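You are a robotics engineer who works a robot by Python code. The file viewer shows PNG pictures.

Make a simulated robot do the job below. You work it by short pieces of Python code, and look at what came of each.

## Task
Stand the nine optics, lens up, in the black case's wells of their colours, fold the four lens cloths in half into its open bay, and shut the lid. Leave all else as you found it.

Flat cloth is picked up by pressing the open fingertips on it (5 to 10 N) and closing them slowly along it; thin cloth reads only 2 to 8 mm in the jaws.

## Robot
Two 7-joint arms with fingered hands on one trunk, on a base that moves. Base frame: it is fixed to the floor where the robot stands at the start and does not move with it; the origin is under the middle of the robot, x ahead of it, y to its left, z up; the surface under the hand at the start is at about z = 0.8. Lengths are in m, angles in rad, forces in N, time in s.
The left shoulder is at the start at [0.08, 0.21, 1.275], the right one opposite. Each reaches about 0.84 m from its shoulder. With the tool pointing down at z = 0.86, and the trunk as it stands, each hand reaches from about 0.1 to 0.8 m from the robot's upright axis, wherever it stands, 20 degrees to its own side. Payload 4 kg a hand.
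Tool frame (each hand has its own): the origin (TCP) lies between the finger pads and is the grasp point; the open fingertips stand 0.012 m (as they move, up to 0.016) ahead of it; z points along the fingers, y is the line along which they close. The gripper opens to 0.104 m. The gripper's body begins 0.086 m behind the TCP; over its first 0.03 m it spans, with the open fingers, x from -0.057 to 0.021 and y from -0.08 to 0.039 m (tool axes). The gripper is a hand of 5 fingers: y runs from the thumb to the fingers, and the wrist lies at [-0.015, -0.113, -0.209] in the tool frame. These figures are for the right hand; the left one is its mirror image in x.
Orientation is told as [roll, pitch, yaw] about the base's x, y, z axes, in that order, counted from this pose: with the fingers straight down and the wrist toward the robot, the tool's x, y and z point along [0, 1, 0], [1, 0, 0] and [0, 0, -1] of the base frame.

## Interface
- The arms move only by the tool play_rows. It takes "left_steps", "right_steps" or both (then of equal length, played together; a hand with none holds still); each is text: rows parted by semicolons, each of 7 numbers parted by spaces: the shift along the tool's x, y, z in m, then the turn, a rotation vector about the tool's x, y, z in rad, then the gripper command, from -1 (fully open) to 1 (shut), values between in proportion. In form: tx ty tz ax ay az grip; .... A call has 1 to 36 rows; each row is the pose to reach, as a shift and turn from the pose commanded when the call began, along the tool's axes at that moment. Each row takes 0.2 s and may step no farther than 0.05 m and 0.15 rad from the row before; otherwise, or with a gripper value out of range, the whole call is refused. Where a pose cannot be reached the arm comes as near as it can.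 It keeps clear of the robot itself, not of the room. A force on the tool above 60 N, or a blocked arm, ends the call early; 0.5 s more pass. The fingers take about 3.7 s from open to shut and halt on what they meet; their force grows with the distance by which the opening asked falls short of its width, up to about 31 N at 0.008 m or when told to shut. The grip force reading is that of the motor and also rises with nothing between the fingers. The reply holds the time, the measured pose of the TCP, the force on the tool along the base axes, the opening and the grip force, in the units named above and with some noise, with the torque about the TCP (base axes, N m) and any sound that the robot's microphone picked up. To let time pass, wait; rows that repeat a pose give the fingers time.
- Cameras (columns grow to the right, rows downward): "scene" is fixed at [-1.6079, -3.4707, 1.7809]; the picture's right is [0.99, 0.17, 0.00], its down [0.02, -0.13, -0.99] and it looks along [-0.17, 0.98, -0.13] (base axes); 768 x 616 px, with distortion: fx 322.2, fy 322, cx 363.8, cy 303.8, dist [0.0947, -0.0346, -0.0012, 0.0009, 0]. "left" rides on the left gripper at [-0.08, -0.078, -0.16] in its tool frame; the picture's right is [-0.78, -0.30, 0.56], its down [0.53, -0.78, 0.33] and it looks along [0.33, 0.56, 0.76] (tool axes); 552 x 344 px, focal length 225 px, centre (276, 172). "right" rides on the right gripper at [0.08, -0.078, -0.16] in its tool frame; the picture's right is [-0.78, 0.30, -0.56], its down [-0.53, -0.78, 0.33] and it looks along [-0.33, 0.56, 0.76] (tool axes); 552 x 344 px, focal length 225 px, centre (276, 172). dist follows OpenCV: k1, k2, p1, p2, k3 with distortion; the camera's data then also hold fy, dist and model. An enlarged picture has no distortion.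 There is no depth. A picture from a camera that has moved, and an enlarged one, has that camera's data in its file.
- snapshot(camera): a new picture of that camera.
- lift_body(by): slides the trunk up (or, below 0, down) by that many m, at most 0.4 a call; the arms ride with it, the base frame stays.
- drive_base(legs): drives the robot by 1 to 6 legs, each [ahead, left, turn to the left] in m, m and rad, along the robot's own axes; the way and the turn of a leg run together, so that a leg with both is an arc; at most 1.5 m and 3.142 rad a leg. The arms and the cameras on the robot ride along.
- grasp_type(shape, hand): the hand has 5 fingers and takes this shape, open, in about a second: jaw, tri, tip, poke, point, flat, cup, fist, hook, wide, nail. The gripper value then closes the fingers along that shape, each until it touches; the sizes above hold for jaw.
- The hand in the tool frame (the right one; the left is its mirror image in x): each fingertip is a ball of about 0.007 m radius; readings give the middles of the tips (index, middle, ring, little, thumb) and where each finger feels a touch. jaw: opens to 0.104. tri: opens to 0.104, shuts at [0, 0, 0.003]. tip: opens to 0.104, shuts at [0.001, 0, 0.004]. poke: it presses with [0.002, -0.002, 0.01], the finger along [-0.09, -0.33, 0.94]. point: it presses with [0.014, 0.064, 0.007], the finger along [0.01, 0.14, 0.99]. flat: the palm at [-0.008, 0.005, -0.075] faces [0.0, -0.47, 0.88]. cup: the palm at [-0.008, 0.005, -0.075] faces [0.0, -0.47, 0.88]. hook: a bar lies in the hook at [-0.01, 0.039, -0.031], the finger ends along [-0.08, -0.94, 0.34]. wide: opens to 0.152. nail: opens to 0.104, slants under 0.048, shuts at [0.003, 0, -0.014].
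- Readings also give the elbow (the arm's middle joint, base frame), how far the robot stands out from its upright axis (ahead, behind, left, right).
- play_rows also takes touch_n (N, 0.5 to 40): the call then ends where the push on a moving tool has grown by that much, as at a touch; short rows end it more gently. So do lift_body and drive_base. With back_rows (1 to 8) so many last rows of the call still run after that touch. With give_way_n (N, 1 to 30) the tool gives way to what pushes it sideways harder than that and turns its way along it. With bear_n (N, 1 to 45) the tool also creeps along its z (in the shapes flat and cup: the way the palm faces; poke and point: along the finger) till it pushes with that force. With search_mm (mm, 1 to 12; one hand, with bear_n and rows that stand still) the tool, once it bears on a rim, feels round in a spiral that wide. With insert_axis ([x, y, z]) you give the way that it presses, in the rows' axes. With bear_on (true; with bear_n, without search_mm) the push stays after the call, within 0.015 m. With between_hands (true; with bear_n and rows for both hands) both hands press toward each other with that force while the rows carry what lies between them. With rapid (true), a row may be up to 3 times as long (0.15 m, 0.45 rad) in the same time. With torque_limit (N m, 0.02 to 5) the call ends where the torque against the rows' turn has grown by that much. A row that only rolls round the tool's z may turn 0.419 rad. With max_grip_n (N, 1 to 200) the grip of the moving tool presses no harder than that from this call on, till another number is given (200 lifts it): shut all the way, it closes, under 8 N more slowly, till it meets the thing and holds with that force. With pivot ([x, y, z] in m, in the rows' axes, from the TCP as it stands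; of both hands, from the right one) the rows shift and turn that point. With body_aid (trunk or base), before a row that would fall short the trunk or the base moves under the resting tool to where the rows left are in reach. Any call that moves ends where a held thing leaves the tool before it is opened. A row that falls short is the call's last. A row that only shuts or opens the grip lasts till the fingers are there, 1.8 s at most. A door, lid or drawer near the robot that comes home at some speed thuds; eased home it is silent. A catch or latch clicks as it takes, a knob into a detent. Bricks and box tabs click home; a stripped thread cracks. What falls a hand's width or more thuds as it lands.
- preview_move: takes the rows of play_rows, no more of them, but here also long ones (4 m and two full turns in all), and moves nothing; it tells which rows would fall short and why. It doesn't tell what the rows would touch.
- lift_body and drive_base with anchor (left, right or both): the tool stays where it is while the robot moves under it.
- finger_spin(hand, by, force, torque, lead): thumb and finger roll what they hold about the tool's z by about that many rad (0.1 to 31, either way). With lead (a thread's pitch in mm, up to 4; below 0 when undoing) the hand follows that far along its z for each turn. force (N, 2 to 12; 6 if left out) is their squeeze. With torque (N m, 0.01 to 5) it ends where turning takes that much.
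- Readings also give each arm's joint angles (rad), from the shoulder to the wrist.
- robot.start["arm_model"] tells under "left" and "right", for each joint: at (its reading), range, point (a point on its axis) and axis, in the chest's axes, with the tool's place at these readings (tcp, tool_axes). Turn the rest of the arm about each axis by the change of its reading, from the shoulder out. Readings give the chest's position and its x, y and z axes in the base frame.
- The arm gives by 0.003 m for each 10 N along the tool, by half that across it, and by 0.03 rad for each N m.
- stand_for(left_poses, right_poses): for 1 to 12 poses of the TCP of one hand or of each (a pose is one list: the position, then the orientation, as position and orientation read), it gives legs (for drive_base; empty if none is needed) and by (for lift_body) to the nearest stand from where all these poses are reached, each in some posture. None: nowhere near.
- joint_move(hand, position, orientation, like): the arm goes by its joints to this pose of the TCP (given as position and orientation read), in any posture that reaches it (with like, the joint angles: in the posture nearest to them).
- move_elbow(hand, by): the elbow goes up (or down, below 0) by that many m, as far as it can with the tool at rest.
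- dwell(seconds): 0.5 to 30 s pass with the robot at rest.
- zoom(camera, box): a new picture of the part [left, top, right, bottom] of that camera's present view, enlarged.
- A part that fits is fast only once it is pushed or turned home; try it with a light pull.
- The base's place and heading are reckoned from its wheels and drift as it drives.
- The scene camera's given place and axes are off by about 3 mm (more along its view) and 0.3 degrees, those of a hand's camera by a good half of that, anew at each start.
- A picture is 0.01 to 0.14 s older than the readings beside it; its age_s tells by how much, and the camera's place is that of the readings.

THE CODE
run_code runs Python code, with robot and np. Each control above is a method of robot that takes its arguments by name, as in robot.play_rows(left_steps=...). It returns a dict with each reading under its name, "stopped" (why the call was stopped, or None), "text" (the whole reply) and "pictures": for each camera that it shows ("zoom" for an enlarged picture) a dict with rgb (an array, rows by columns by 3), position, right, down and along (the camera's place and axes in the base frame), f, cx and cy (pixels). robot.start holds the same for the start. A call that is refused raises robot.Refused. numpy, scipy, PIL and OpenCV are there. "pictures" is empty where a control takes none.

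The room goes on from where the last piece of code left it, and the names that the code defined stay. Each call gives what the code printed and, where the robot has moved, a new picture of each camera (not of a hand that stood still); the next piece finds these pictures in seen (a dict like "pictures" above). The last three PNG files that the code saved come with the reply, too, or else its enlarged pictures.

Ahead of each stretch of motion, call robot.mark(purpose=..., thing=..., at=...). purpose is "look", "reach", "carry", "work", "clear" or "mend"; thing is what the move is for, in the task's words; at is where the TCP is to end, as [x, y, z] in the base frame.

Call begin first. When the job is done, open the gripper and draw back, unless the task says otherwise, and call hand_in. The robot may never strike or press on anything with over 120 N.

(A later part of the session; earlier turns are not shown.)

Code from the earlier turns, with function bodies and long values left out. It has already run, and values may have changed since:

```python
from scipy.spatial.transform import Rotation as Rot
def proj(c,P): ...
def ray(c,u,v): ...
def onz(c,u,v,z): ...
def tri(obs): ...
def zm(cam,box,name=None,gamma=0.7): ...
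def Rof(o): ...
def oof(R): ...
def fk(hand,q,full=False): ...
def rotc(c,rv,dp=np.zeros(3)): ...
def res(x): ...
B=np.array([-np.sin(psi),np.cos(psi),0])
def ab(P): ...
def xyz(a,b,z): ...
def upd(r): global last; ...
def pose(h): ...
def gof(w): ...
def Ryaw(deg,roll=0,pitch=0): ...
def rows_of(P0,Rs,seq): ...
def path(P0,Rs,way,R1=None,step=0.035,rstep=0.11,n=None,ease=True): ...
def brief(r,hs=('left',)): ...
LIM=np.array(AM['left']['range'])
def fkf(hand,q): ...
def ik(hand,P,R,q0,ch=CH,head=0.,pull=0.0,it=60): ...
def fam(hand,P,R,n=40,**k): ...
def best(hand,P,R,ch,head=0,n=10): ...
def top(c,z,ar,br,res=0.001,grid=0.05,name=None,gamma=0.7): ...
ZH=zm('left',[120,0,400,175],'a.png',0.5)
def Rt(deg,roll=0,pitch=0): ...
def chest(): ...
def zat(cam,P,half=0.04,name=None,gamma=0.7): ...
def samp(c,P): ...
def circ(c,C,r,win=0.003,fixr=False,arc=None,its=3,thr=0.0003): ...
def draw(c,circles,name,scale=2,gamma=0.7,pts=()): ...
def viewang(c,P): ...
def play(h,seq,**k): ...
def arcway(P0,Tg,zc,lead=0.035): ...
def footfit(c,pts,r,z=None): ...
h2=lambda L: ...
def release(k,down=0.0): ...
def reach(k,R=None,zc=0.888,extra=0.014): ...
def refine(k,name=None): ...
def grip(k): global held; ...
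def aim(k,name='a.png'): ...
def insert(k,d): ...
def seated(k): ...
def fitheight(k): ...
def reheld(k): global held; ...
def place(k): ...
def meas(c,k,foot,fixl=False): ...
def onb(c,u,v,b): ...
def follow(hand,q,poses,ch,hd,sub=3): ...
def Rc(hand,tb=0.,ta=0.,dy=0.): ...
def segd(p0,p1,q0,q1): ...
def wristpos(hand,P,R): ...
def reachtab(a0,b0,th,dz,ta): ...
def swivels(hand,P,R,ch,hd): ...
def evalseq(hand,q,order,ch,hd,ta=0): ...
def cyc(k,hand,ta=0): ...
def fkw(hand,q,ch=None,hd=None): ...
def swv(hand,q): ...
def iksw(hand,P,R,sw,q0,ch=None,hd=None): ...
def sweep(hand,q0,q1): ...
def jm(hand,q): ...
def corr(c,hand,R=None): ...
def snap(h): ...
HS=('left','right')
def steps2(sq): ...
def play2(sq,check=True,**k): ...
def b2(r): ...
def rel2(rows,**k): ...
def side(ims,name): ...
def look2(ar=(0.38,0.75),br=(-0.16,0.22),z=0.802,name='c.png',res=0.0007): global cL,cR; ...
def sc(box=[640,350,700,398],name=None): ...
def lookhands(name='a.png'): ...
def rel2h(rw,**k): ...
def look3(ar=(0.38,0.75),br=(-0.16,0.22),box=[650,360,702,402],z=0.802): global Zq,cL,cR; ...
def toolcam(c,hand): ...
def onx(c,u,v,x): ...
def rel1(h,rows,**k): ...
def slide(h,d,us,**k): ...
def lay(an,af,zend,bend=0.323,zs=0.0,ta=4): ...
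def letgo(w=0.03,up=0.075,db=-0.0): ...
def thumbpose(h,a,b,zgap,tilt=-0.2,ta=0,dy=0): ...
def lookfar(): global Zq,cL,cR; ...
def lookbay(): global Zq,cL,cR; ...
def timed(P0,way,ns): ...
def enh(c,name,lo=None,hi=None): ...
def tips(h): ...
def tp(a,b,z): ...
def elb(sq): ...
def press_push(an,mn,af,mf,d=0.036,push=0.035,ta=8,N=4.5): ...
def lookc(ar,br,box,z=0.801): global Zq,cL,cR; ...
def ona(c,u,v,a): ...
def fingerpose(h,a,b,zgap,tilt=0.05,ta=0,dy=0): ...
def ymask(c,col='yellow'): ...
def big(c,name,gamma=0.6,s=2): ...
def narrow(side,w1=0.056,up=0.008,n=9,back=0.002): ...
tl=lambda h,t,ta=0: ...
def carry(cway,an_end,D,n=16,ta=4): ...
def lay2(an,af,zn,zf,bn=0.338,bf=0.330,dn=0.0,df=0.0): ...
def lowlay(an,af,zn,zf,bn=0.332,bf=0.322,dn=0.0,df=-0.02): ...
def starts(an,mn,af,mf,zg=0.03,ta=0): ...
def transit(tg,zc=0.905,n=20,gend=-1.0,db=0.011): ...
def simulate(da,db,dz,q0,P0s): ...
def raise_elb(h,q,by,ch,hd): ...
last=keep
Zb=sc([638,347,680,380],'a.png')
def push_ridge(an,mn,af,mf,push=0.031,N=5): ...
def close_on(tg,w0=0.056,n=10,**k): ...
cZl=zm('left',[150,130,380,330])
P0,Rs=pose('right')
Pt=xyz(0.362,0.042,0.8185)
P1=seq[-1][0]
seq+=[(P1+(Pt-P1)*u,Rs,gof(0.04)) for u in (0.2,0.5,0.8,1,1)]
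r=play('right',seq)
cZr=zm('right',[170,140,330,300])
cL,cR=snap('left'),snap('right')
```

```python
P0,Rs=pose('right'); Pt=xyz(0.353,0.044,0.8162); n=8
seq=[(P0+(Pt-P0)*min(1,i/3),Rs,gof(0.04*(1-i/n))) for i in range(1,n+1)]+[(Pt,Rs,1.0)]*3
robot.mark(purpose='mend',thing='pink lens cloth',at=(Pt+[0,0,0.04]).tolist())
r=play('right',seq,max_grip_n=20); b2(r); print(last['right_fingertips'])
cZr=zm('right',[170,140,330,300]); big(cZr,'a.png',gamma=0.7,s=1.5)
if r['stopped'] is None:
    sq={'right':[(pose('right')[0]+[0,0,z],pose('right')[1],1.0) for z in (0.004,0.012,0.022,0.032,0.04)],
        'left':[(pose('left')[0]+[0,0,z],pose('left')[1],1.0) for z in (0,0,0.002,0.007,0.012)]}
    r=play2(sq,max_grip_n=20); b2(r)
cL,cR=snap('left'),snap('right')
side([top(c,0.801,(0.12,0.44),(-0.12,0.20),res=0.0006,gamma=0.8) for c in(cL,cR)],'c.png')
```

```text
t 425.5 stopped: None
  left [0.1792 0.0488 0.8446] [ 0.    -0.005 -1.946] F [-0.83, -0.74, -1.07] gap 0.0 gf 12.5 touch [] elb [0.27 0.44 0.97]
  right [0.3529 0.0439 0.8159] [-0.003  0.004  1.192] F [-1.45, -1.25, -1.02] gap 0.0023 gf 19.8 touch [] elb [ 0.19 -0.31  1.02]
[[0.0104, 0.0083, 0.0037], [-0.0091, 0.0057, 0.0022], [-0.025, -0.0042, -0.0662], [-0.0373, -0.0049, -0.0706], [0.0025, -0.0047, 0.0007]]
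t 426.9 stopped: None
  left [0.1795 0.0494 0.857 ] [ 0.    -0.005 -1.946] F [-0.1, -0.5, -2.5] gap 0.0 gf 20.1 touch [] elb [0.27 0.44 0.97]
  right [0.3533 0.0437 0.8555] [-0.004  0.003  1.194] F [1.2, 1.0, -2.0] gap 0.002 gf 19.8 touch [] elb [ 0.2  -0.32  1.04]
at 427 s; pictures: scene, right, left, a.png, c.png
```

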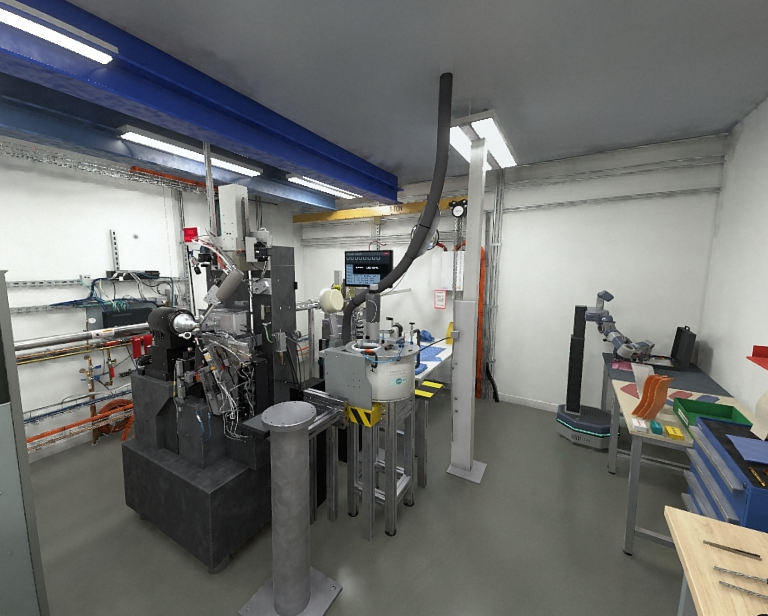

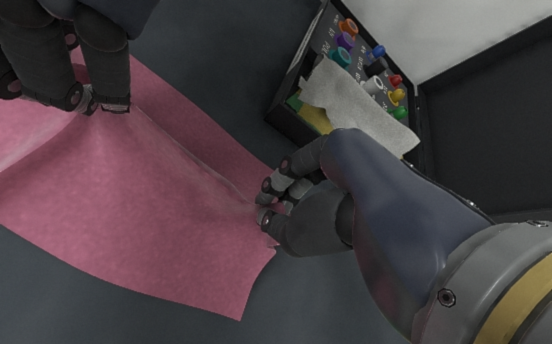

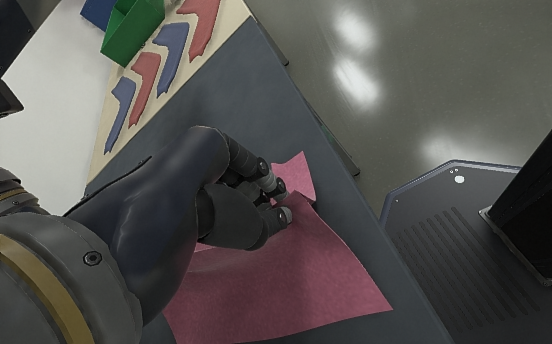

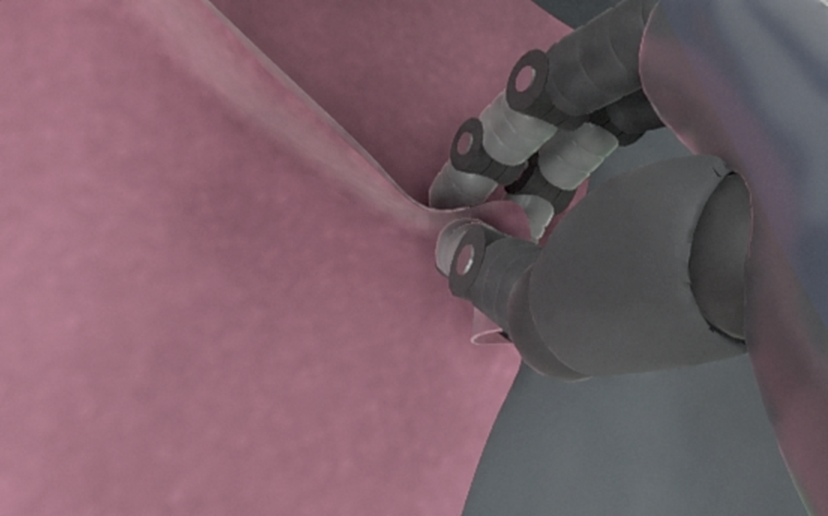

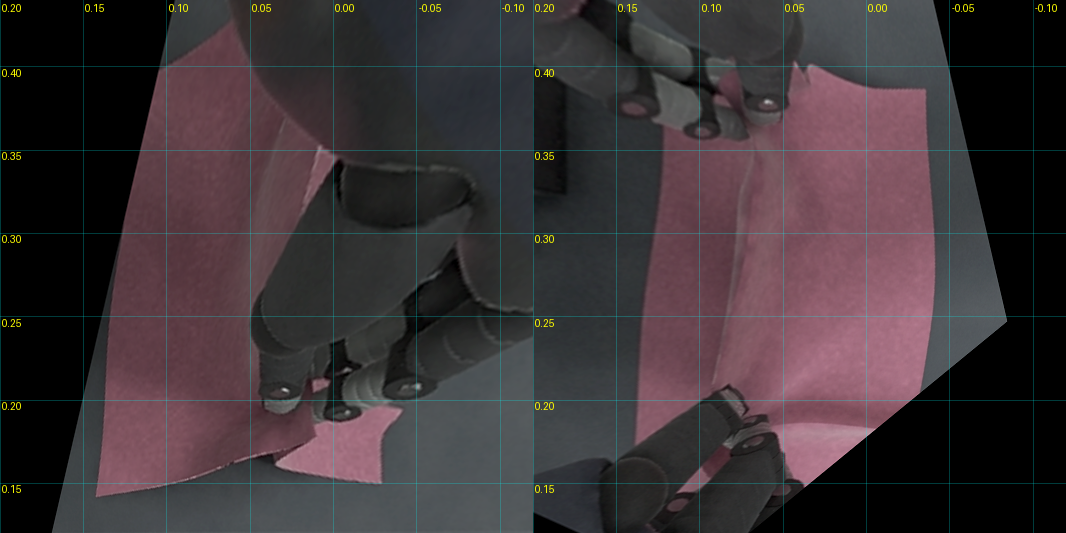

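```python
Pn,Pf=pose('left')[0],pose('right')[0]; D=np.linalg.norm(Pf-Pn); print(D)
sq=carry([xyz(0.30,0.046,0.892),xyz(0.365,0.05,0.945),xyz(0.435,0.07,0.976),xyz(0.479,0.105,0.972)],0.39,D+0.002,n=12,ta=6)
elb(sq)
robot.mark(purpose='carry',thing='pink lens cloth',at=xyz(0.567,0.31,0.865).tolist())
r=play2(sq); b2(r)
cZr=zm('right',[0,20,340,300]); big(cZr,'a.png',s=1.5,gamma=0.7)
Zq=sc([640,343,688,382],'b.png'); cZl=zm('left',[170,110,420,344]); big(cZl,'c.png',s=1.5,gamma=0.6)
```

```text
0.17387104416779697
left err 0.0 elbow min z 0.977 end [0.31 0.47 1.05] q [ 0.46  1.14 -1.19  1.78  1.44 -1.4  -0.38]
right err 0.0 elbow min z 1.045 end [ 0.34 -0.21  1.13] q [ 0.37  1.4  -1.3   1.11  1.75 -1.26 -0.96]
t 430.6 stopped: None
  left [0.3908 0.1044 0.9709] [ 0.002  0.005 -1.948] F [-0.7, 1.9, -0.5] gap 0.0 gf 20.3 touch [] elb [0.32 0.47 1.05]
  right [0.5673 0.1051 0.9717] [-0.105  0.     1.189] F [-0.9, 0.2, -1.7] gap 0.002 gf 19.7 touch [] elb [ 0.34 -0.21  1.13]
at 431 s; pictures: scene, right, left, a.png, b.png, c.png
```

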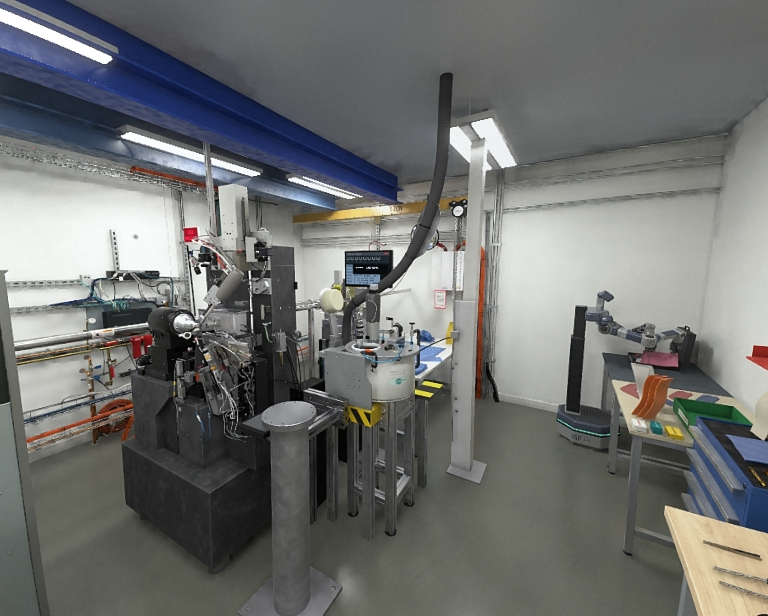

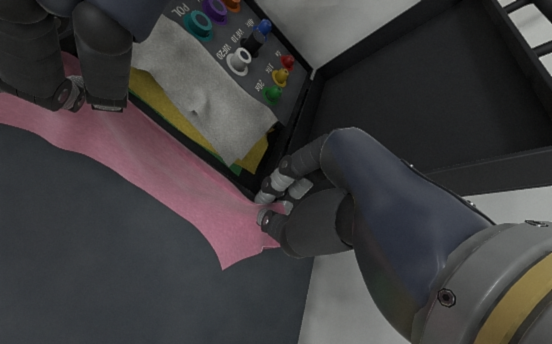

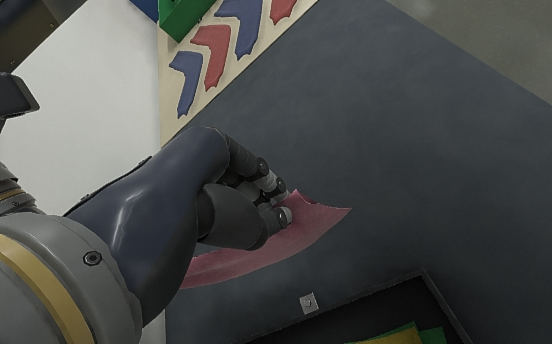

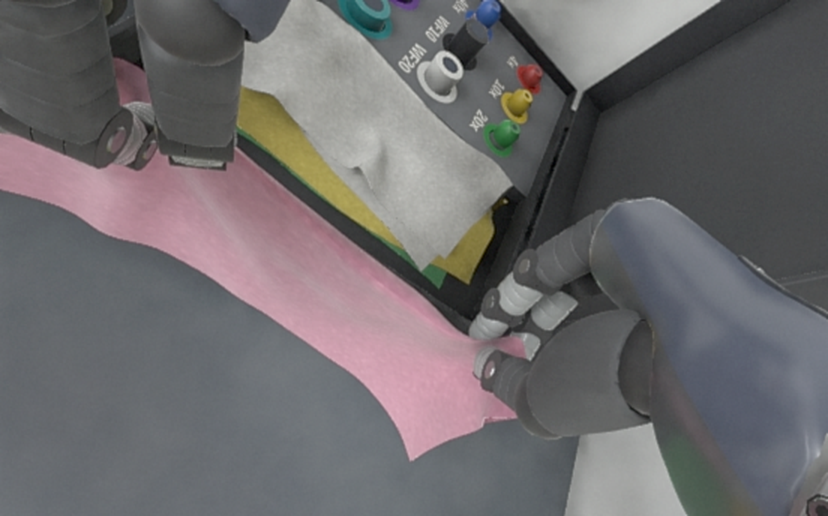

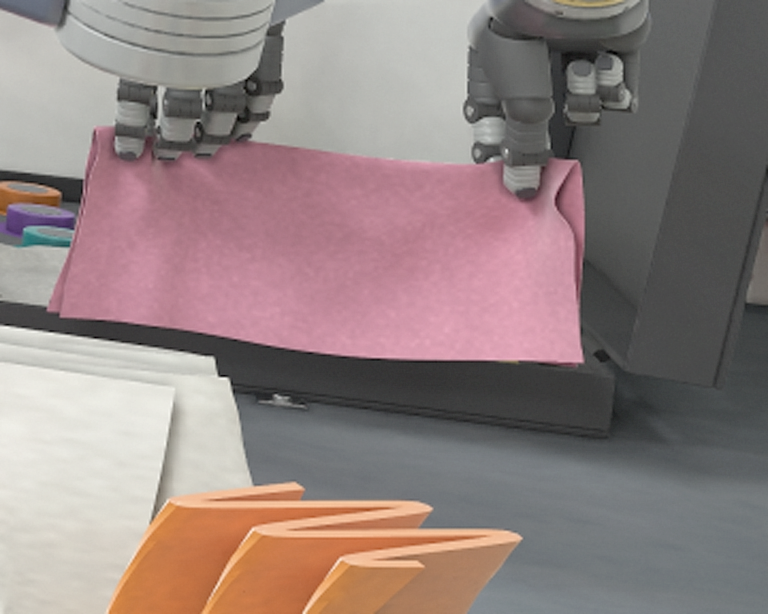

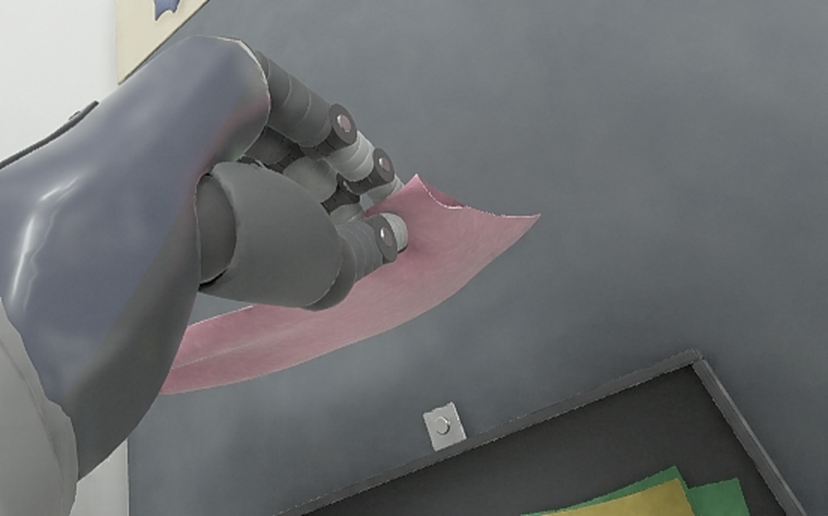

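```python
cr=corr(cZr,'right'); cl=corr(cZl,'left')
P,e=tri([(cr,512/1.5,186/1.5),(Zb,540,255)]); print('white far crest',ab(P).round(3),np.round(e,4))
P,e=tri([(cr,412/1.5,460/1.5),(Zq,583,361)]); print('pink far corner',ab(P).round(3),np.round(e,4))
P,e=tri([(cl,540/1.5,214/1.5),(Zq,49,311)]); print('pink near corner',ab(P).round(3),np.round(e,4))
for u,v in ((130,232),(250,242),(450,251)): print([onb(Zb,u,v,b).round(3) for b in(0.33,0.35)])
cR=snap('right'); side([top(cR,z,(0.31,0.66),(0.16,0.42),res=0.0005,gamma=0.55) for z in (0.82,0.855)],'a.png')
```

```text
white far crest [0.588 0.314 0.867] [0.0028 0.0028]
pink far corner [0.595 0.065 0.876] [0.0016 0.0016]
pink near corner [0.354 0.096 0.859] [0.0024 0.0024]
[array([0.392, 0.33 , 0.848]), array([0.395, 0.35 , 0.843])]
[array([0.453, 0.33 , 0.851]), array([0.456, 0.35 , 0.846])]
[array([0.551, 0.33 , 0.86 ]), array([0.555, 0.35 , 0.855])]
at 431 s; pictures: a.png
```

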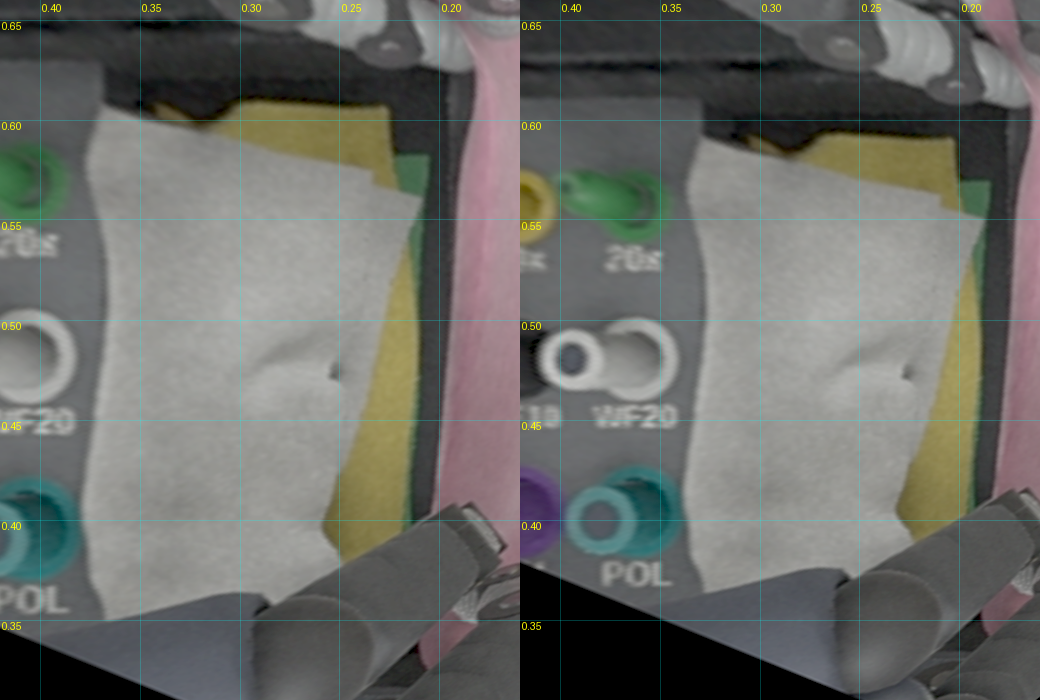

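```python
an,af=0.391,0.567
ways={'left':[xyz(an,0.22,0.987),xyz(an,0.325,0.985),xyz(an,0.338,0.972),xyz(an,0.305,0.935),xyz(an,0.262,0.89),xyz(an,0.228,0.853)],
      'right':[xyz(af,0.22,0.989),xyz(af,0.325,0.987),xyz(af,0.338,0.974),xyz(af,0.305,0.937),xyz(af,0.262,0.89),xyz(af,0.228,0.853)]}
sq={h:[(P,pose(h)[1],1.0) for P in timed(pose(h)[0],ways[h],[4,8,10,13,16,19])] for h in HS}
ch,hd=chest()
o=follow('left',np.array(last['left_joint angles']),[(P,R) for P,R,g in sq['left']],ch,hd); print(np.array([ab(x[2][3]) for x in o[::2]]).round(3))
elb(sq); print(robot.preview_move(**steps2(sq))['text'].split('\n')[0])
# the wall, from the hand cameras: where it meets the table top
big(zm('right',[150,0,420,170]),'a.png',gamma=0.7,s=1.6)
Zw=sc([575,300,665,372],'b.png')
```

```text
[[0.302 0.49  1.043]
 [0.272 0.524 1.039]
 [0.237 0.549 1.033]
 [0.203 0.568 1.029]
 [0.188 0.573 1.025]
 [0.181 0.569 1.015]
 [0.182 0.557 1.   ]
 [0.183 0.543 0.984]
 [0.184 0.529 0.972]
 [0.185 0.518 0.962]]
left err 0.0002 elbow min z 0.962 end [0.18 0.52 0.96] q [ 0.96  0.77 -1.37  1.79  1.3  -1.47 -0.9 ]
right err 0.0002 elbow min z 1.08 end [ 0.36 -0.11  1.08] q [ 0.02  1.24 -1.38  0.83  1.66 -0.99 -0.97]
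every row is in reach
at 431 s; pictures: scene, a.png, b.png
```

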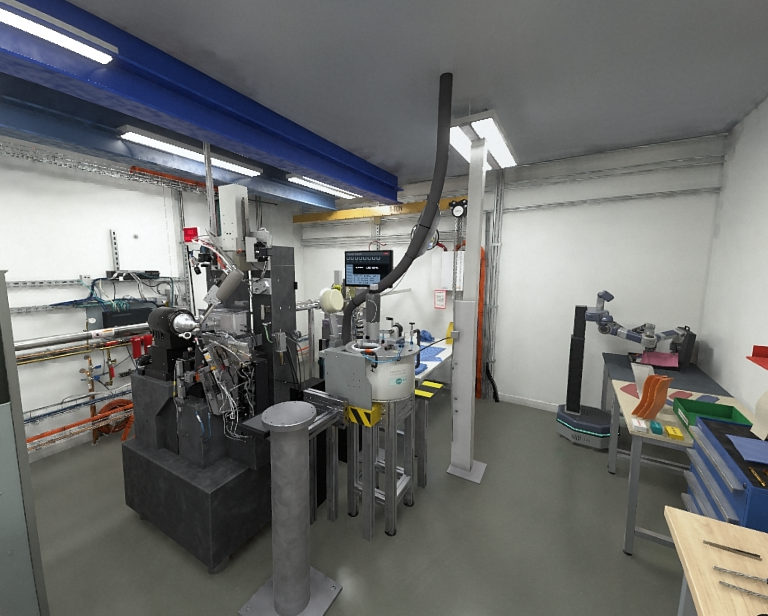

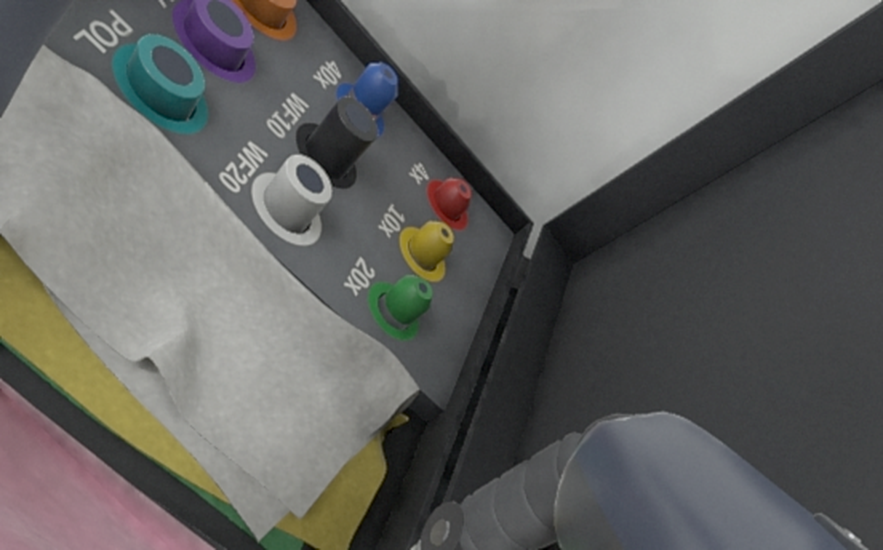

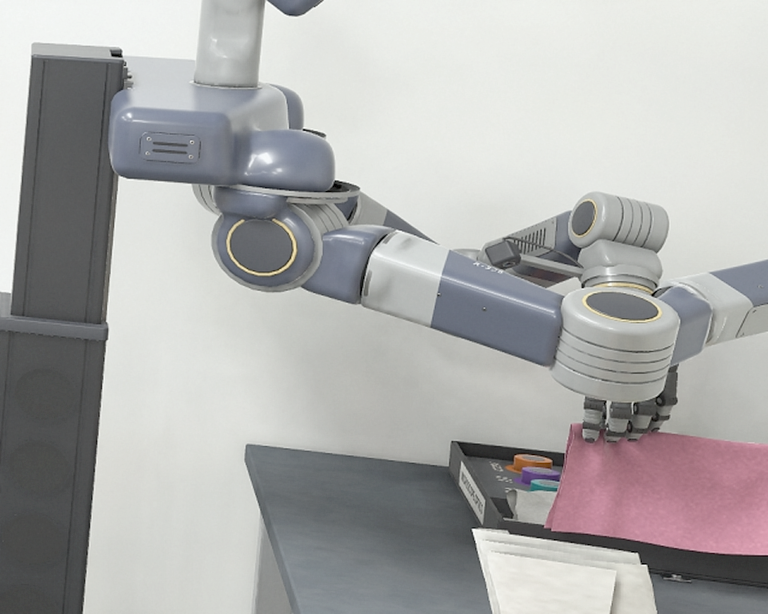

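```python
ways={'left':[xyz(an,0.15,0.945),xyz(an,0.195,0.915),xyz(an,0.245,0.89),xyz(an,0.288,0.872),xyz(an,0.316,0.859)],
      'right':[xyz(af,0.15,0.943),xyz(af,0.195,0.912),xyz(af,0.245,0.89),xyz(af,0.285,0.875),xyz(af,0.308,0.866)]}
sq={h:[(P,pose(h)[1],1.0) for P in timed(pose(h)[0],ways[h],[3,5,8,11,14])] for h in HS}
elb(sq)
robot.mark(purpose='carry',thing='pink lens cloth',at=sq['right'][-1][0].tolist())
r=play2(sq); b2(r)
cZ=zm('right',[0,80,340,344]); big(cZ,'a.png',s=1.5,gamma=0.7)
Zq=sc([638,347,680,380],'b.png'); cL,cR=snap('left'),snap('right')
side([top(c,0.82,(0.32,0.66),(0.16,0.40),res=0.0005,gamma=0.6) for c in(cL,cR)],'c.png')
```

```text
left err 0.0002 elbow min z 0.981 end [0.15 0.55 0.98] q [ 1.2   0.86 -1.39  1.75  1.46 -1.54 -1.1 ]
right err 0.0002 elbow min z 1.098 end [ 0.36 -0.03  1.1 ] q [-0.25  1.31 -1.33  0.57  1.68 -0.97 -0.97]
t 434.6 stopped: None
  left [0.391  0.316  0.8582] [ 0.002  0.    -1.946] F [0.3, -0.7, 1.0] gap 0.0 gf 20.1 touch [] elb [0.14 0.56 0.98]
  right [0.566  0.3077 0.8665] [-0.105  0.002  1.189] F [0.4, 0.4, -1.5] gap 0.002 gf 19.6 touch [] elb [ 0.36 -0.04  1.1 ]
at 435 s; pictures: scene, right, left, a.png, b.png, c.png
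```

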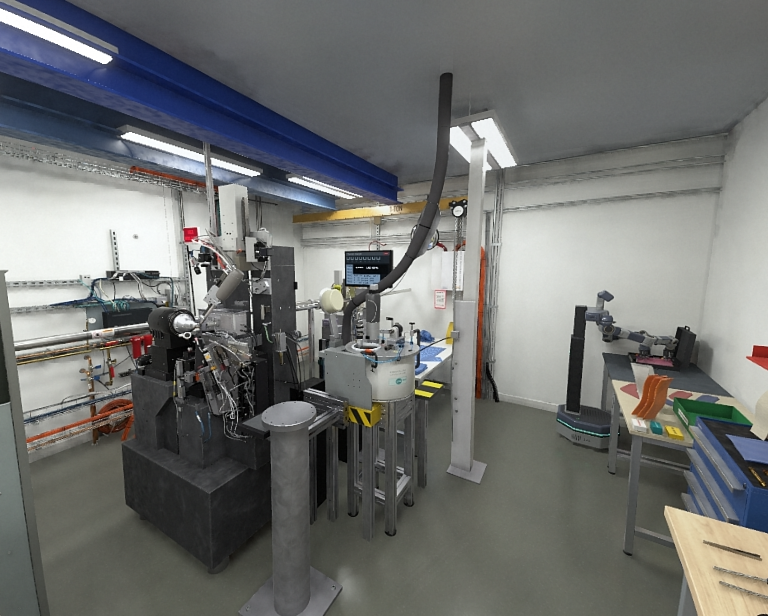

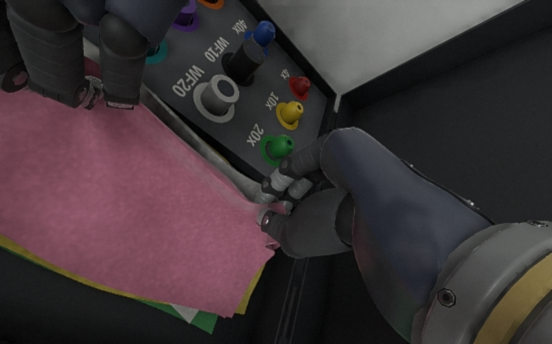

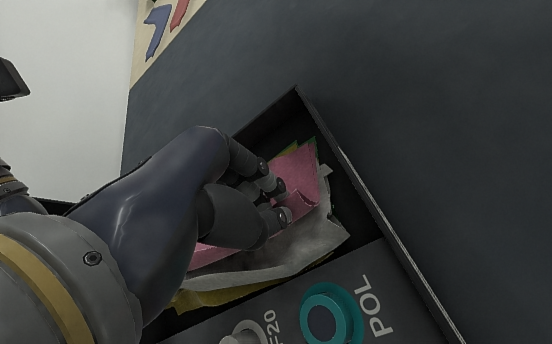

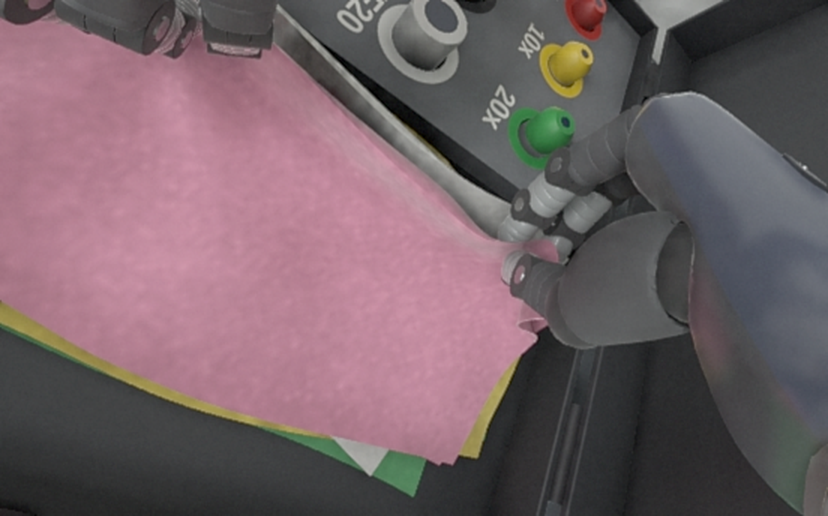

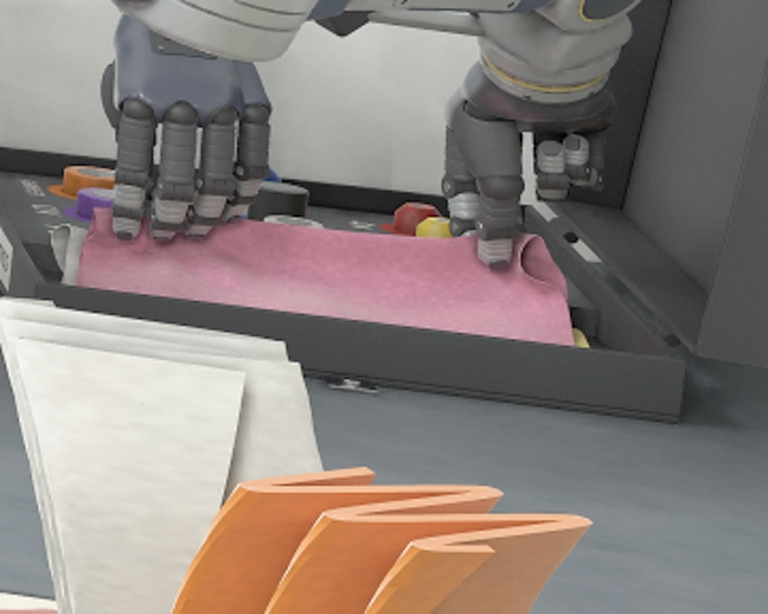

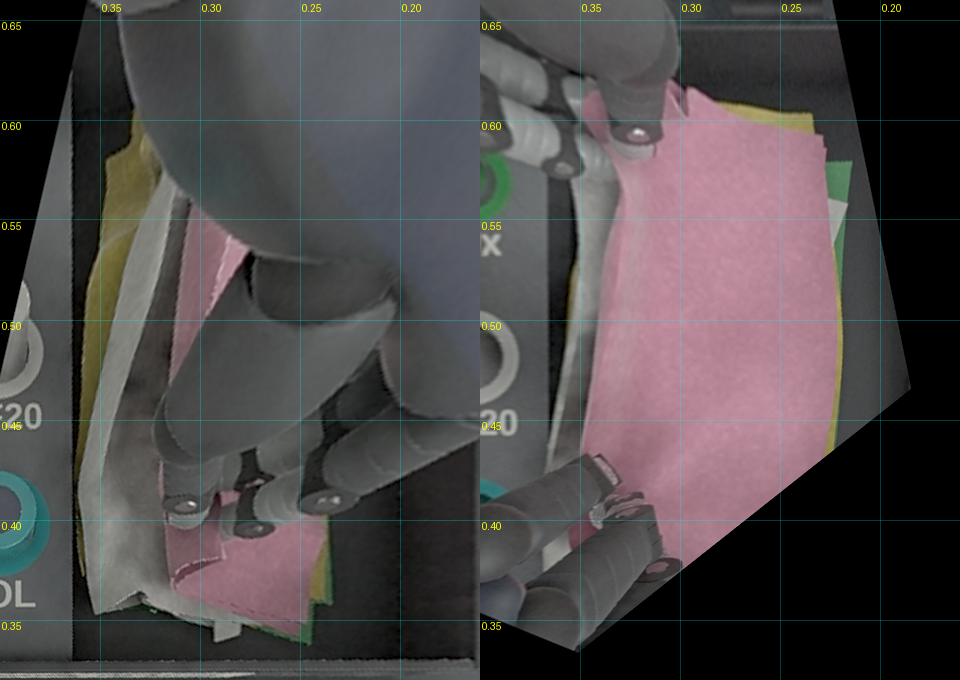

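```python
cZl=zm('left',[255,125,375,280]); big(cZl,'a.png',s=2.4,gamma=0.5)
```

```text
at 435 s; pictures: a.png
```

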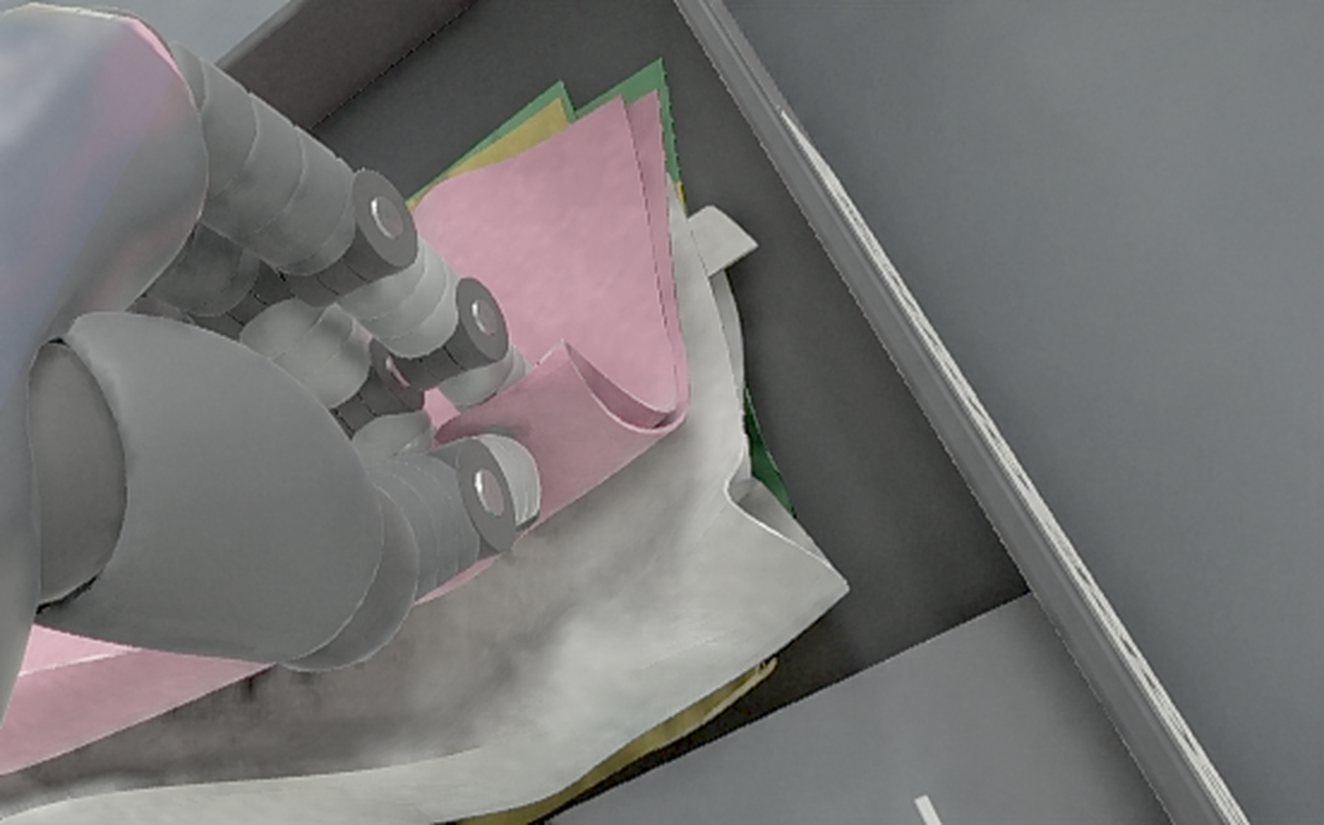

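```python
ZL1=sc([668,318,704,347],'a.png'); ZL2=sc([668,322,712,378],'b.png')
big(ZH,'c.png',gamma=0.7,s=1.6); print(ZH.keys(), ab(ZH['position']), ZH['rgb'].shape)
```

```text
dict_keys(['position', 'right', 'down', 'along', 'f', 'cx', 'cy', 'age_s', 'rgb']) [0.3958 0.2157 1.3051] (344, 552, 3)
at 435 s; pictures: a.png, b.png, c.png
```

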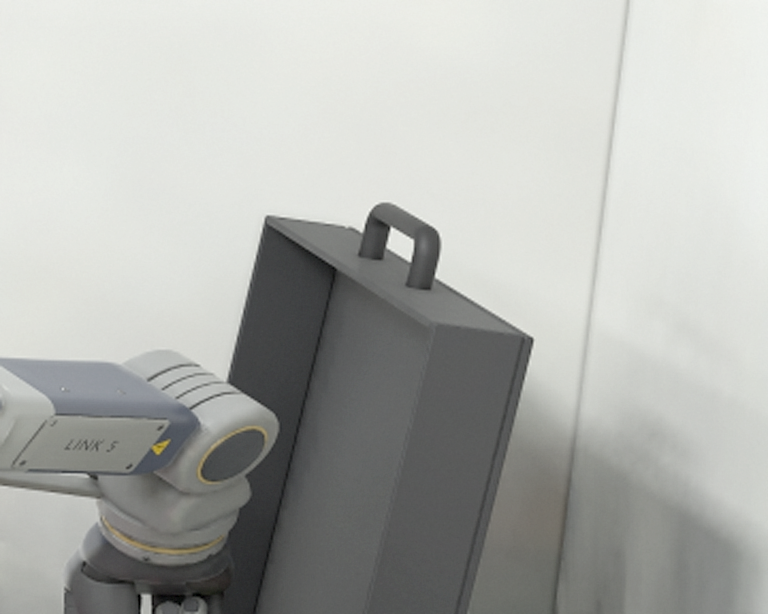

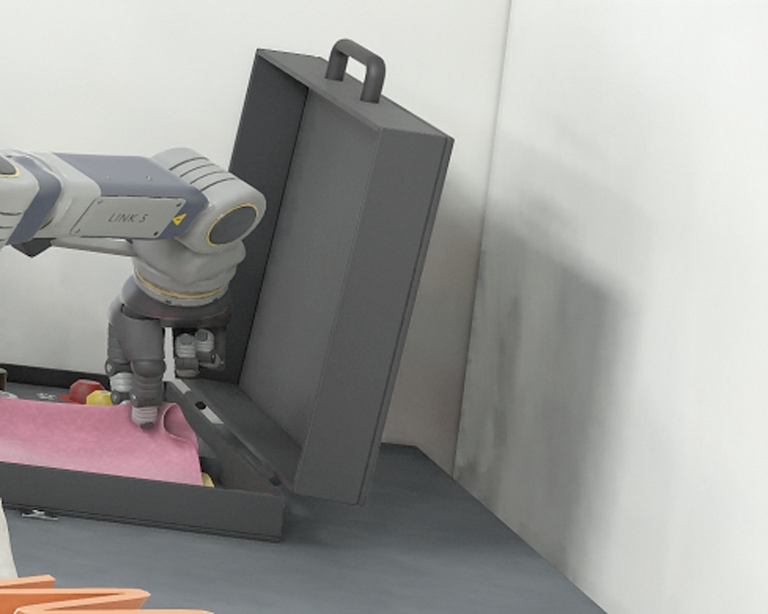

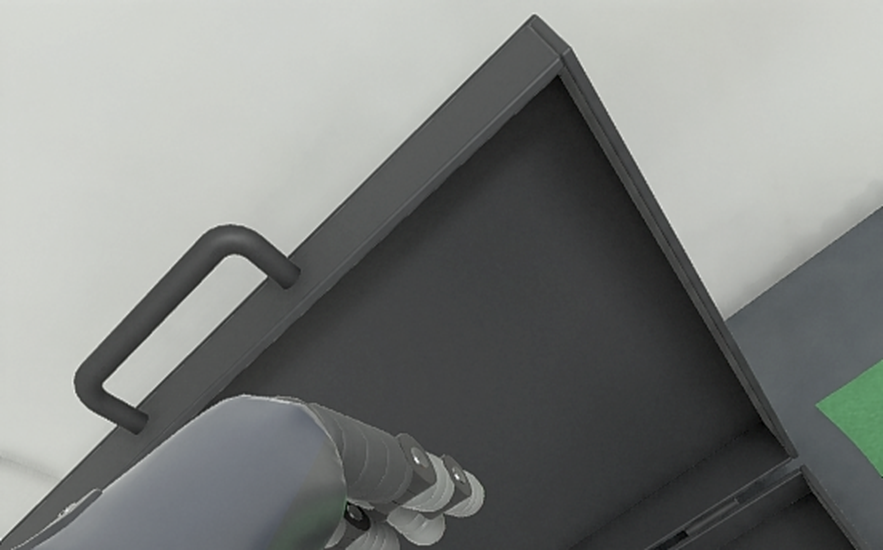

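```python
cH=corr(ZH,'left'); s=1.6
F={}
for nm,(p1,p2) in dict(footR=((293,280),(419,287)),footL=((139,425),(370,256)),cornR=((232,233),(429,236)),cornL=((83,385),(382,210)),rimR=((564,54),(435,324)),backR=((534,15),(534,338))).items():
    P,e=tri([(cH,p1[0]/s,p1[1]/s),(ZL1,*p2)]); F[nm]=ab(P); print(nm,ab(P).round(4),np.round(e,4))
for nm,(c,u,v,b) in dict(rimR=(ZL1,435,324,0.183),backR=(ZL1,534,338,0.183),rimL=(ZL1,266,215,0.587),rimlow=(ZL2,296,494,0.183),backlow=(ZL2,366,505,0.183),casetop=(ZL2,285,496,0.183),casebot=(ZL2,282,542,0.183),rimR2=(ZL2,383,128,0.183),hingeL=(ZL2,201,405,0.5),hingeR=(ZL2,275,478,0.25)).items():
    print(nm,onb(c,u,v,b).round(4))
```

```text
footR [0.6905 0.3304 1.1497] [0.002 0.002]
footL [0.6905 0.4416 1.1506] [0.0015 0.0015]
cornR [0.6927 0.3319 1.1814] [0.0022 0.0022]
cornL [0.6928 0.4369 1.1814] [0.0013 0.0013]
rimR [0.6686 0.1884 1.1506] [0.0013 0.0013]
backR [0.7117 0.1862 1.1473] [0.0014 0.0014]
rimR [0.6681 0.183  1.1525]
backR [0.7116 0.183  1.1491]
rimL [0.669  0.587  1.1524]
rimlow [0.6429 0.183  0.8452]
backlow [0.6856 0.183  0.8431]
casetop [0.6364 0.183  0.8424]
casebot [0.6379 0.183  0.8037]
rimR2 [0.6687 0.183  1.1528]
hingeL [0.6418 0.5    0.841 ]
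hingeR [0.6432 0.25   0.8409]
at 435 s; pictures: none, as the robot has not moved
```

```python
Hg=np.array([0.641,0.8415]); PHI0=np.radians(94.7); RB,NB=0.3466,0.0236
def bar(phi,b=0.371):
    p=Hg+RB*np.array([-np.cos(phi),np.sin(phi)])+NB*np.array([np.sin(phi),np.cos(phi)]); return xyz(p[0],b,p[1])
def Rb(beta): return Rot.from_rotvec(-np.radians(beta)*B).as_matrix()@Rt(0)
print(ab(bar(PHI0)),ab(bar(0)),ab(Rb(30)[:,2]),ab(Rb(30)[:,1]))
def lidpose(phi,b0,b1,deep=0.007):
    R=Rb(b0+(b1-b0)*(1-phi/PHI0)); return bar(phi)+deep*R[:,2],R
def lidplan(b0,b1,n=24):
    sq={}; w=0.028
    for h in HS:
        P0,Rs=pose(h)
        s=[(P0+[0,0,z]+0.006*k*B,Rs,gof(w)) for z,k in ((0.001,0.2),(0.001,0.45),(0.002,0.7),(0.002,0.9),(0.005,1),(0.012,1),(0.024,1))]
        P1=s[-1][0]
        if h=='left':
            Pg,Rg=lidpose(PHI0,b0,b1); Pt=Pg-0.06*Rg[:,2]
            pp=path(P1,Rs,[xyz(0.40,0.315,0.97),xyz(0.47,0.33,1.11),xyz(0.57,0.36,1.225),Pt],Rg,n=n)
            s+=[(P,R,gof(w+(0.046-w)*min(1,i/8))) for i,(P,R) in enumerate(pp)]
        else:
            pp=path(P1,Rs,[xyz(0.555,0.295,0.935),xyz(0.51,0.17,0.965),xyz(0.42,-0.06,0.97)],Rc('right',dy=-35),n=16)
            s+=[(P,R,gof(w+(0.07-w)*min(1,i/10))) for i,(P,R) in enumerate(pp)]; s+=[s[-1]]*(n-16)
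        sq[h]=s
    return sq
ch,hd=chest()
for b0,b1 in ((10,45),(20,45),(25,40),(10,35)):
    sq=lidplan(b0,b1)
    ps=[(P,R) for P,R,g in sq['left']]+[lidpose(p,b0,b1) for p in np.linspace(PHI0,0,16)]
    o=follow('left',np.array(last['left_joint angles']),ps,ch,hd); E=np.array([ab(x[2][3]) for x in o]); Q=np.array([x[0] for x in o]); mg=np.minimum(Q-LIM[:,0],LIM[:,1]-Q)
    print((b0,b1),'err %.4f'%max(x[1] for x in o),'mg %.2f j%d@%d'%(mg.min(),mg.min(0).argmin()+1,mg.min(1).argmin()),'maxb %.3f@%d'%(E[:,1].max(),E[:,1].argmax()),'grasp',E[31].round(2),'end',E[-1].round(2),Q[-1].round(2))
    if b0==10 and b1==45: print(E[::3].round(2).tolist())
```

```text
[0.6929 0.371  1.185 ] [0.2944 0.371  0.8651] [ 0.5    0.    -0.866] [ 0.866 -0.     0.5  ]
(10, 45) err 0.5934 mg 0.02 j1@40 maxb 0.630@38 grasp [0.32 0.52 1.22] end [-0.01  0.61  1.09] [ 1.85  1.2  -2.55  2.12 -2.36 -1.81  2.08]
[[0.15, 0.56, 0.98], [0.14, 0.56, 0.98], [0.15, 0.56, 0.99], [0.16, 0.57, 1.01], [0.18, 0.59, 1.04], [0.21, 0.6, 1.08], [0.23, 0.6, 1.13], [0.25, 0.59, 1.18], [0.27, 0.57, 1.22], [0.29, 0.55, 1.24], [0.32, 0.51, 1.26], [0.27, 0.57, 1.21], [0.2, 0.62, 1.17], [0.09, 0.63, 1.09], [-0.01, 0.62, 1.24], [-0.01, 0.61, 1.09]]
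(20, 45) err 0.6441 mg 0.02 j1@39 maxb 0.627@43 grasp [0.3  0.54 1.19] end [-0.01  0.61  1.09] [ 1.85  1.21 -2.55  2.13 -2.37 -1.8   2.09]
(25, 40) err 0.6347 mg 0.02 j1@39 maxb 0.627@44 grasp [0.3  0.55 1.17] end [-0.    0.61  1.08] [ 1.85  1.17 -2.55  2.1  -2.42 -1.92  1.99]
(10, 35) err 0.6660 mg 0.02 j1@40 maxb 0.630@38 grasp [0.32 0.52 1.22] end [-0.    0.6   1.06] [ 1.85  1.1  -2.55  2.08 -2.5  -1.99  1.79]
at 435 s; pictures: none, as the robot has not moved
```

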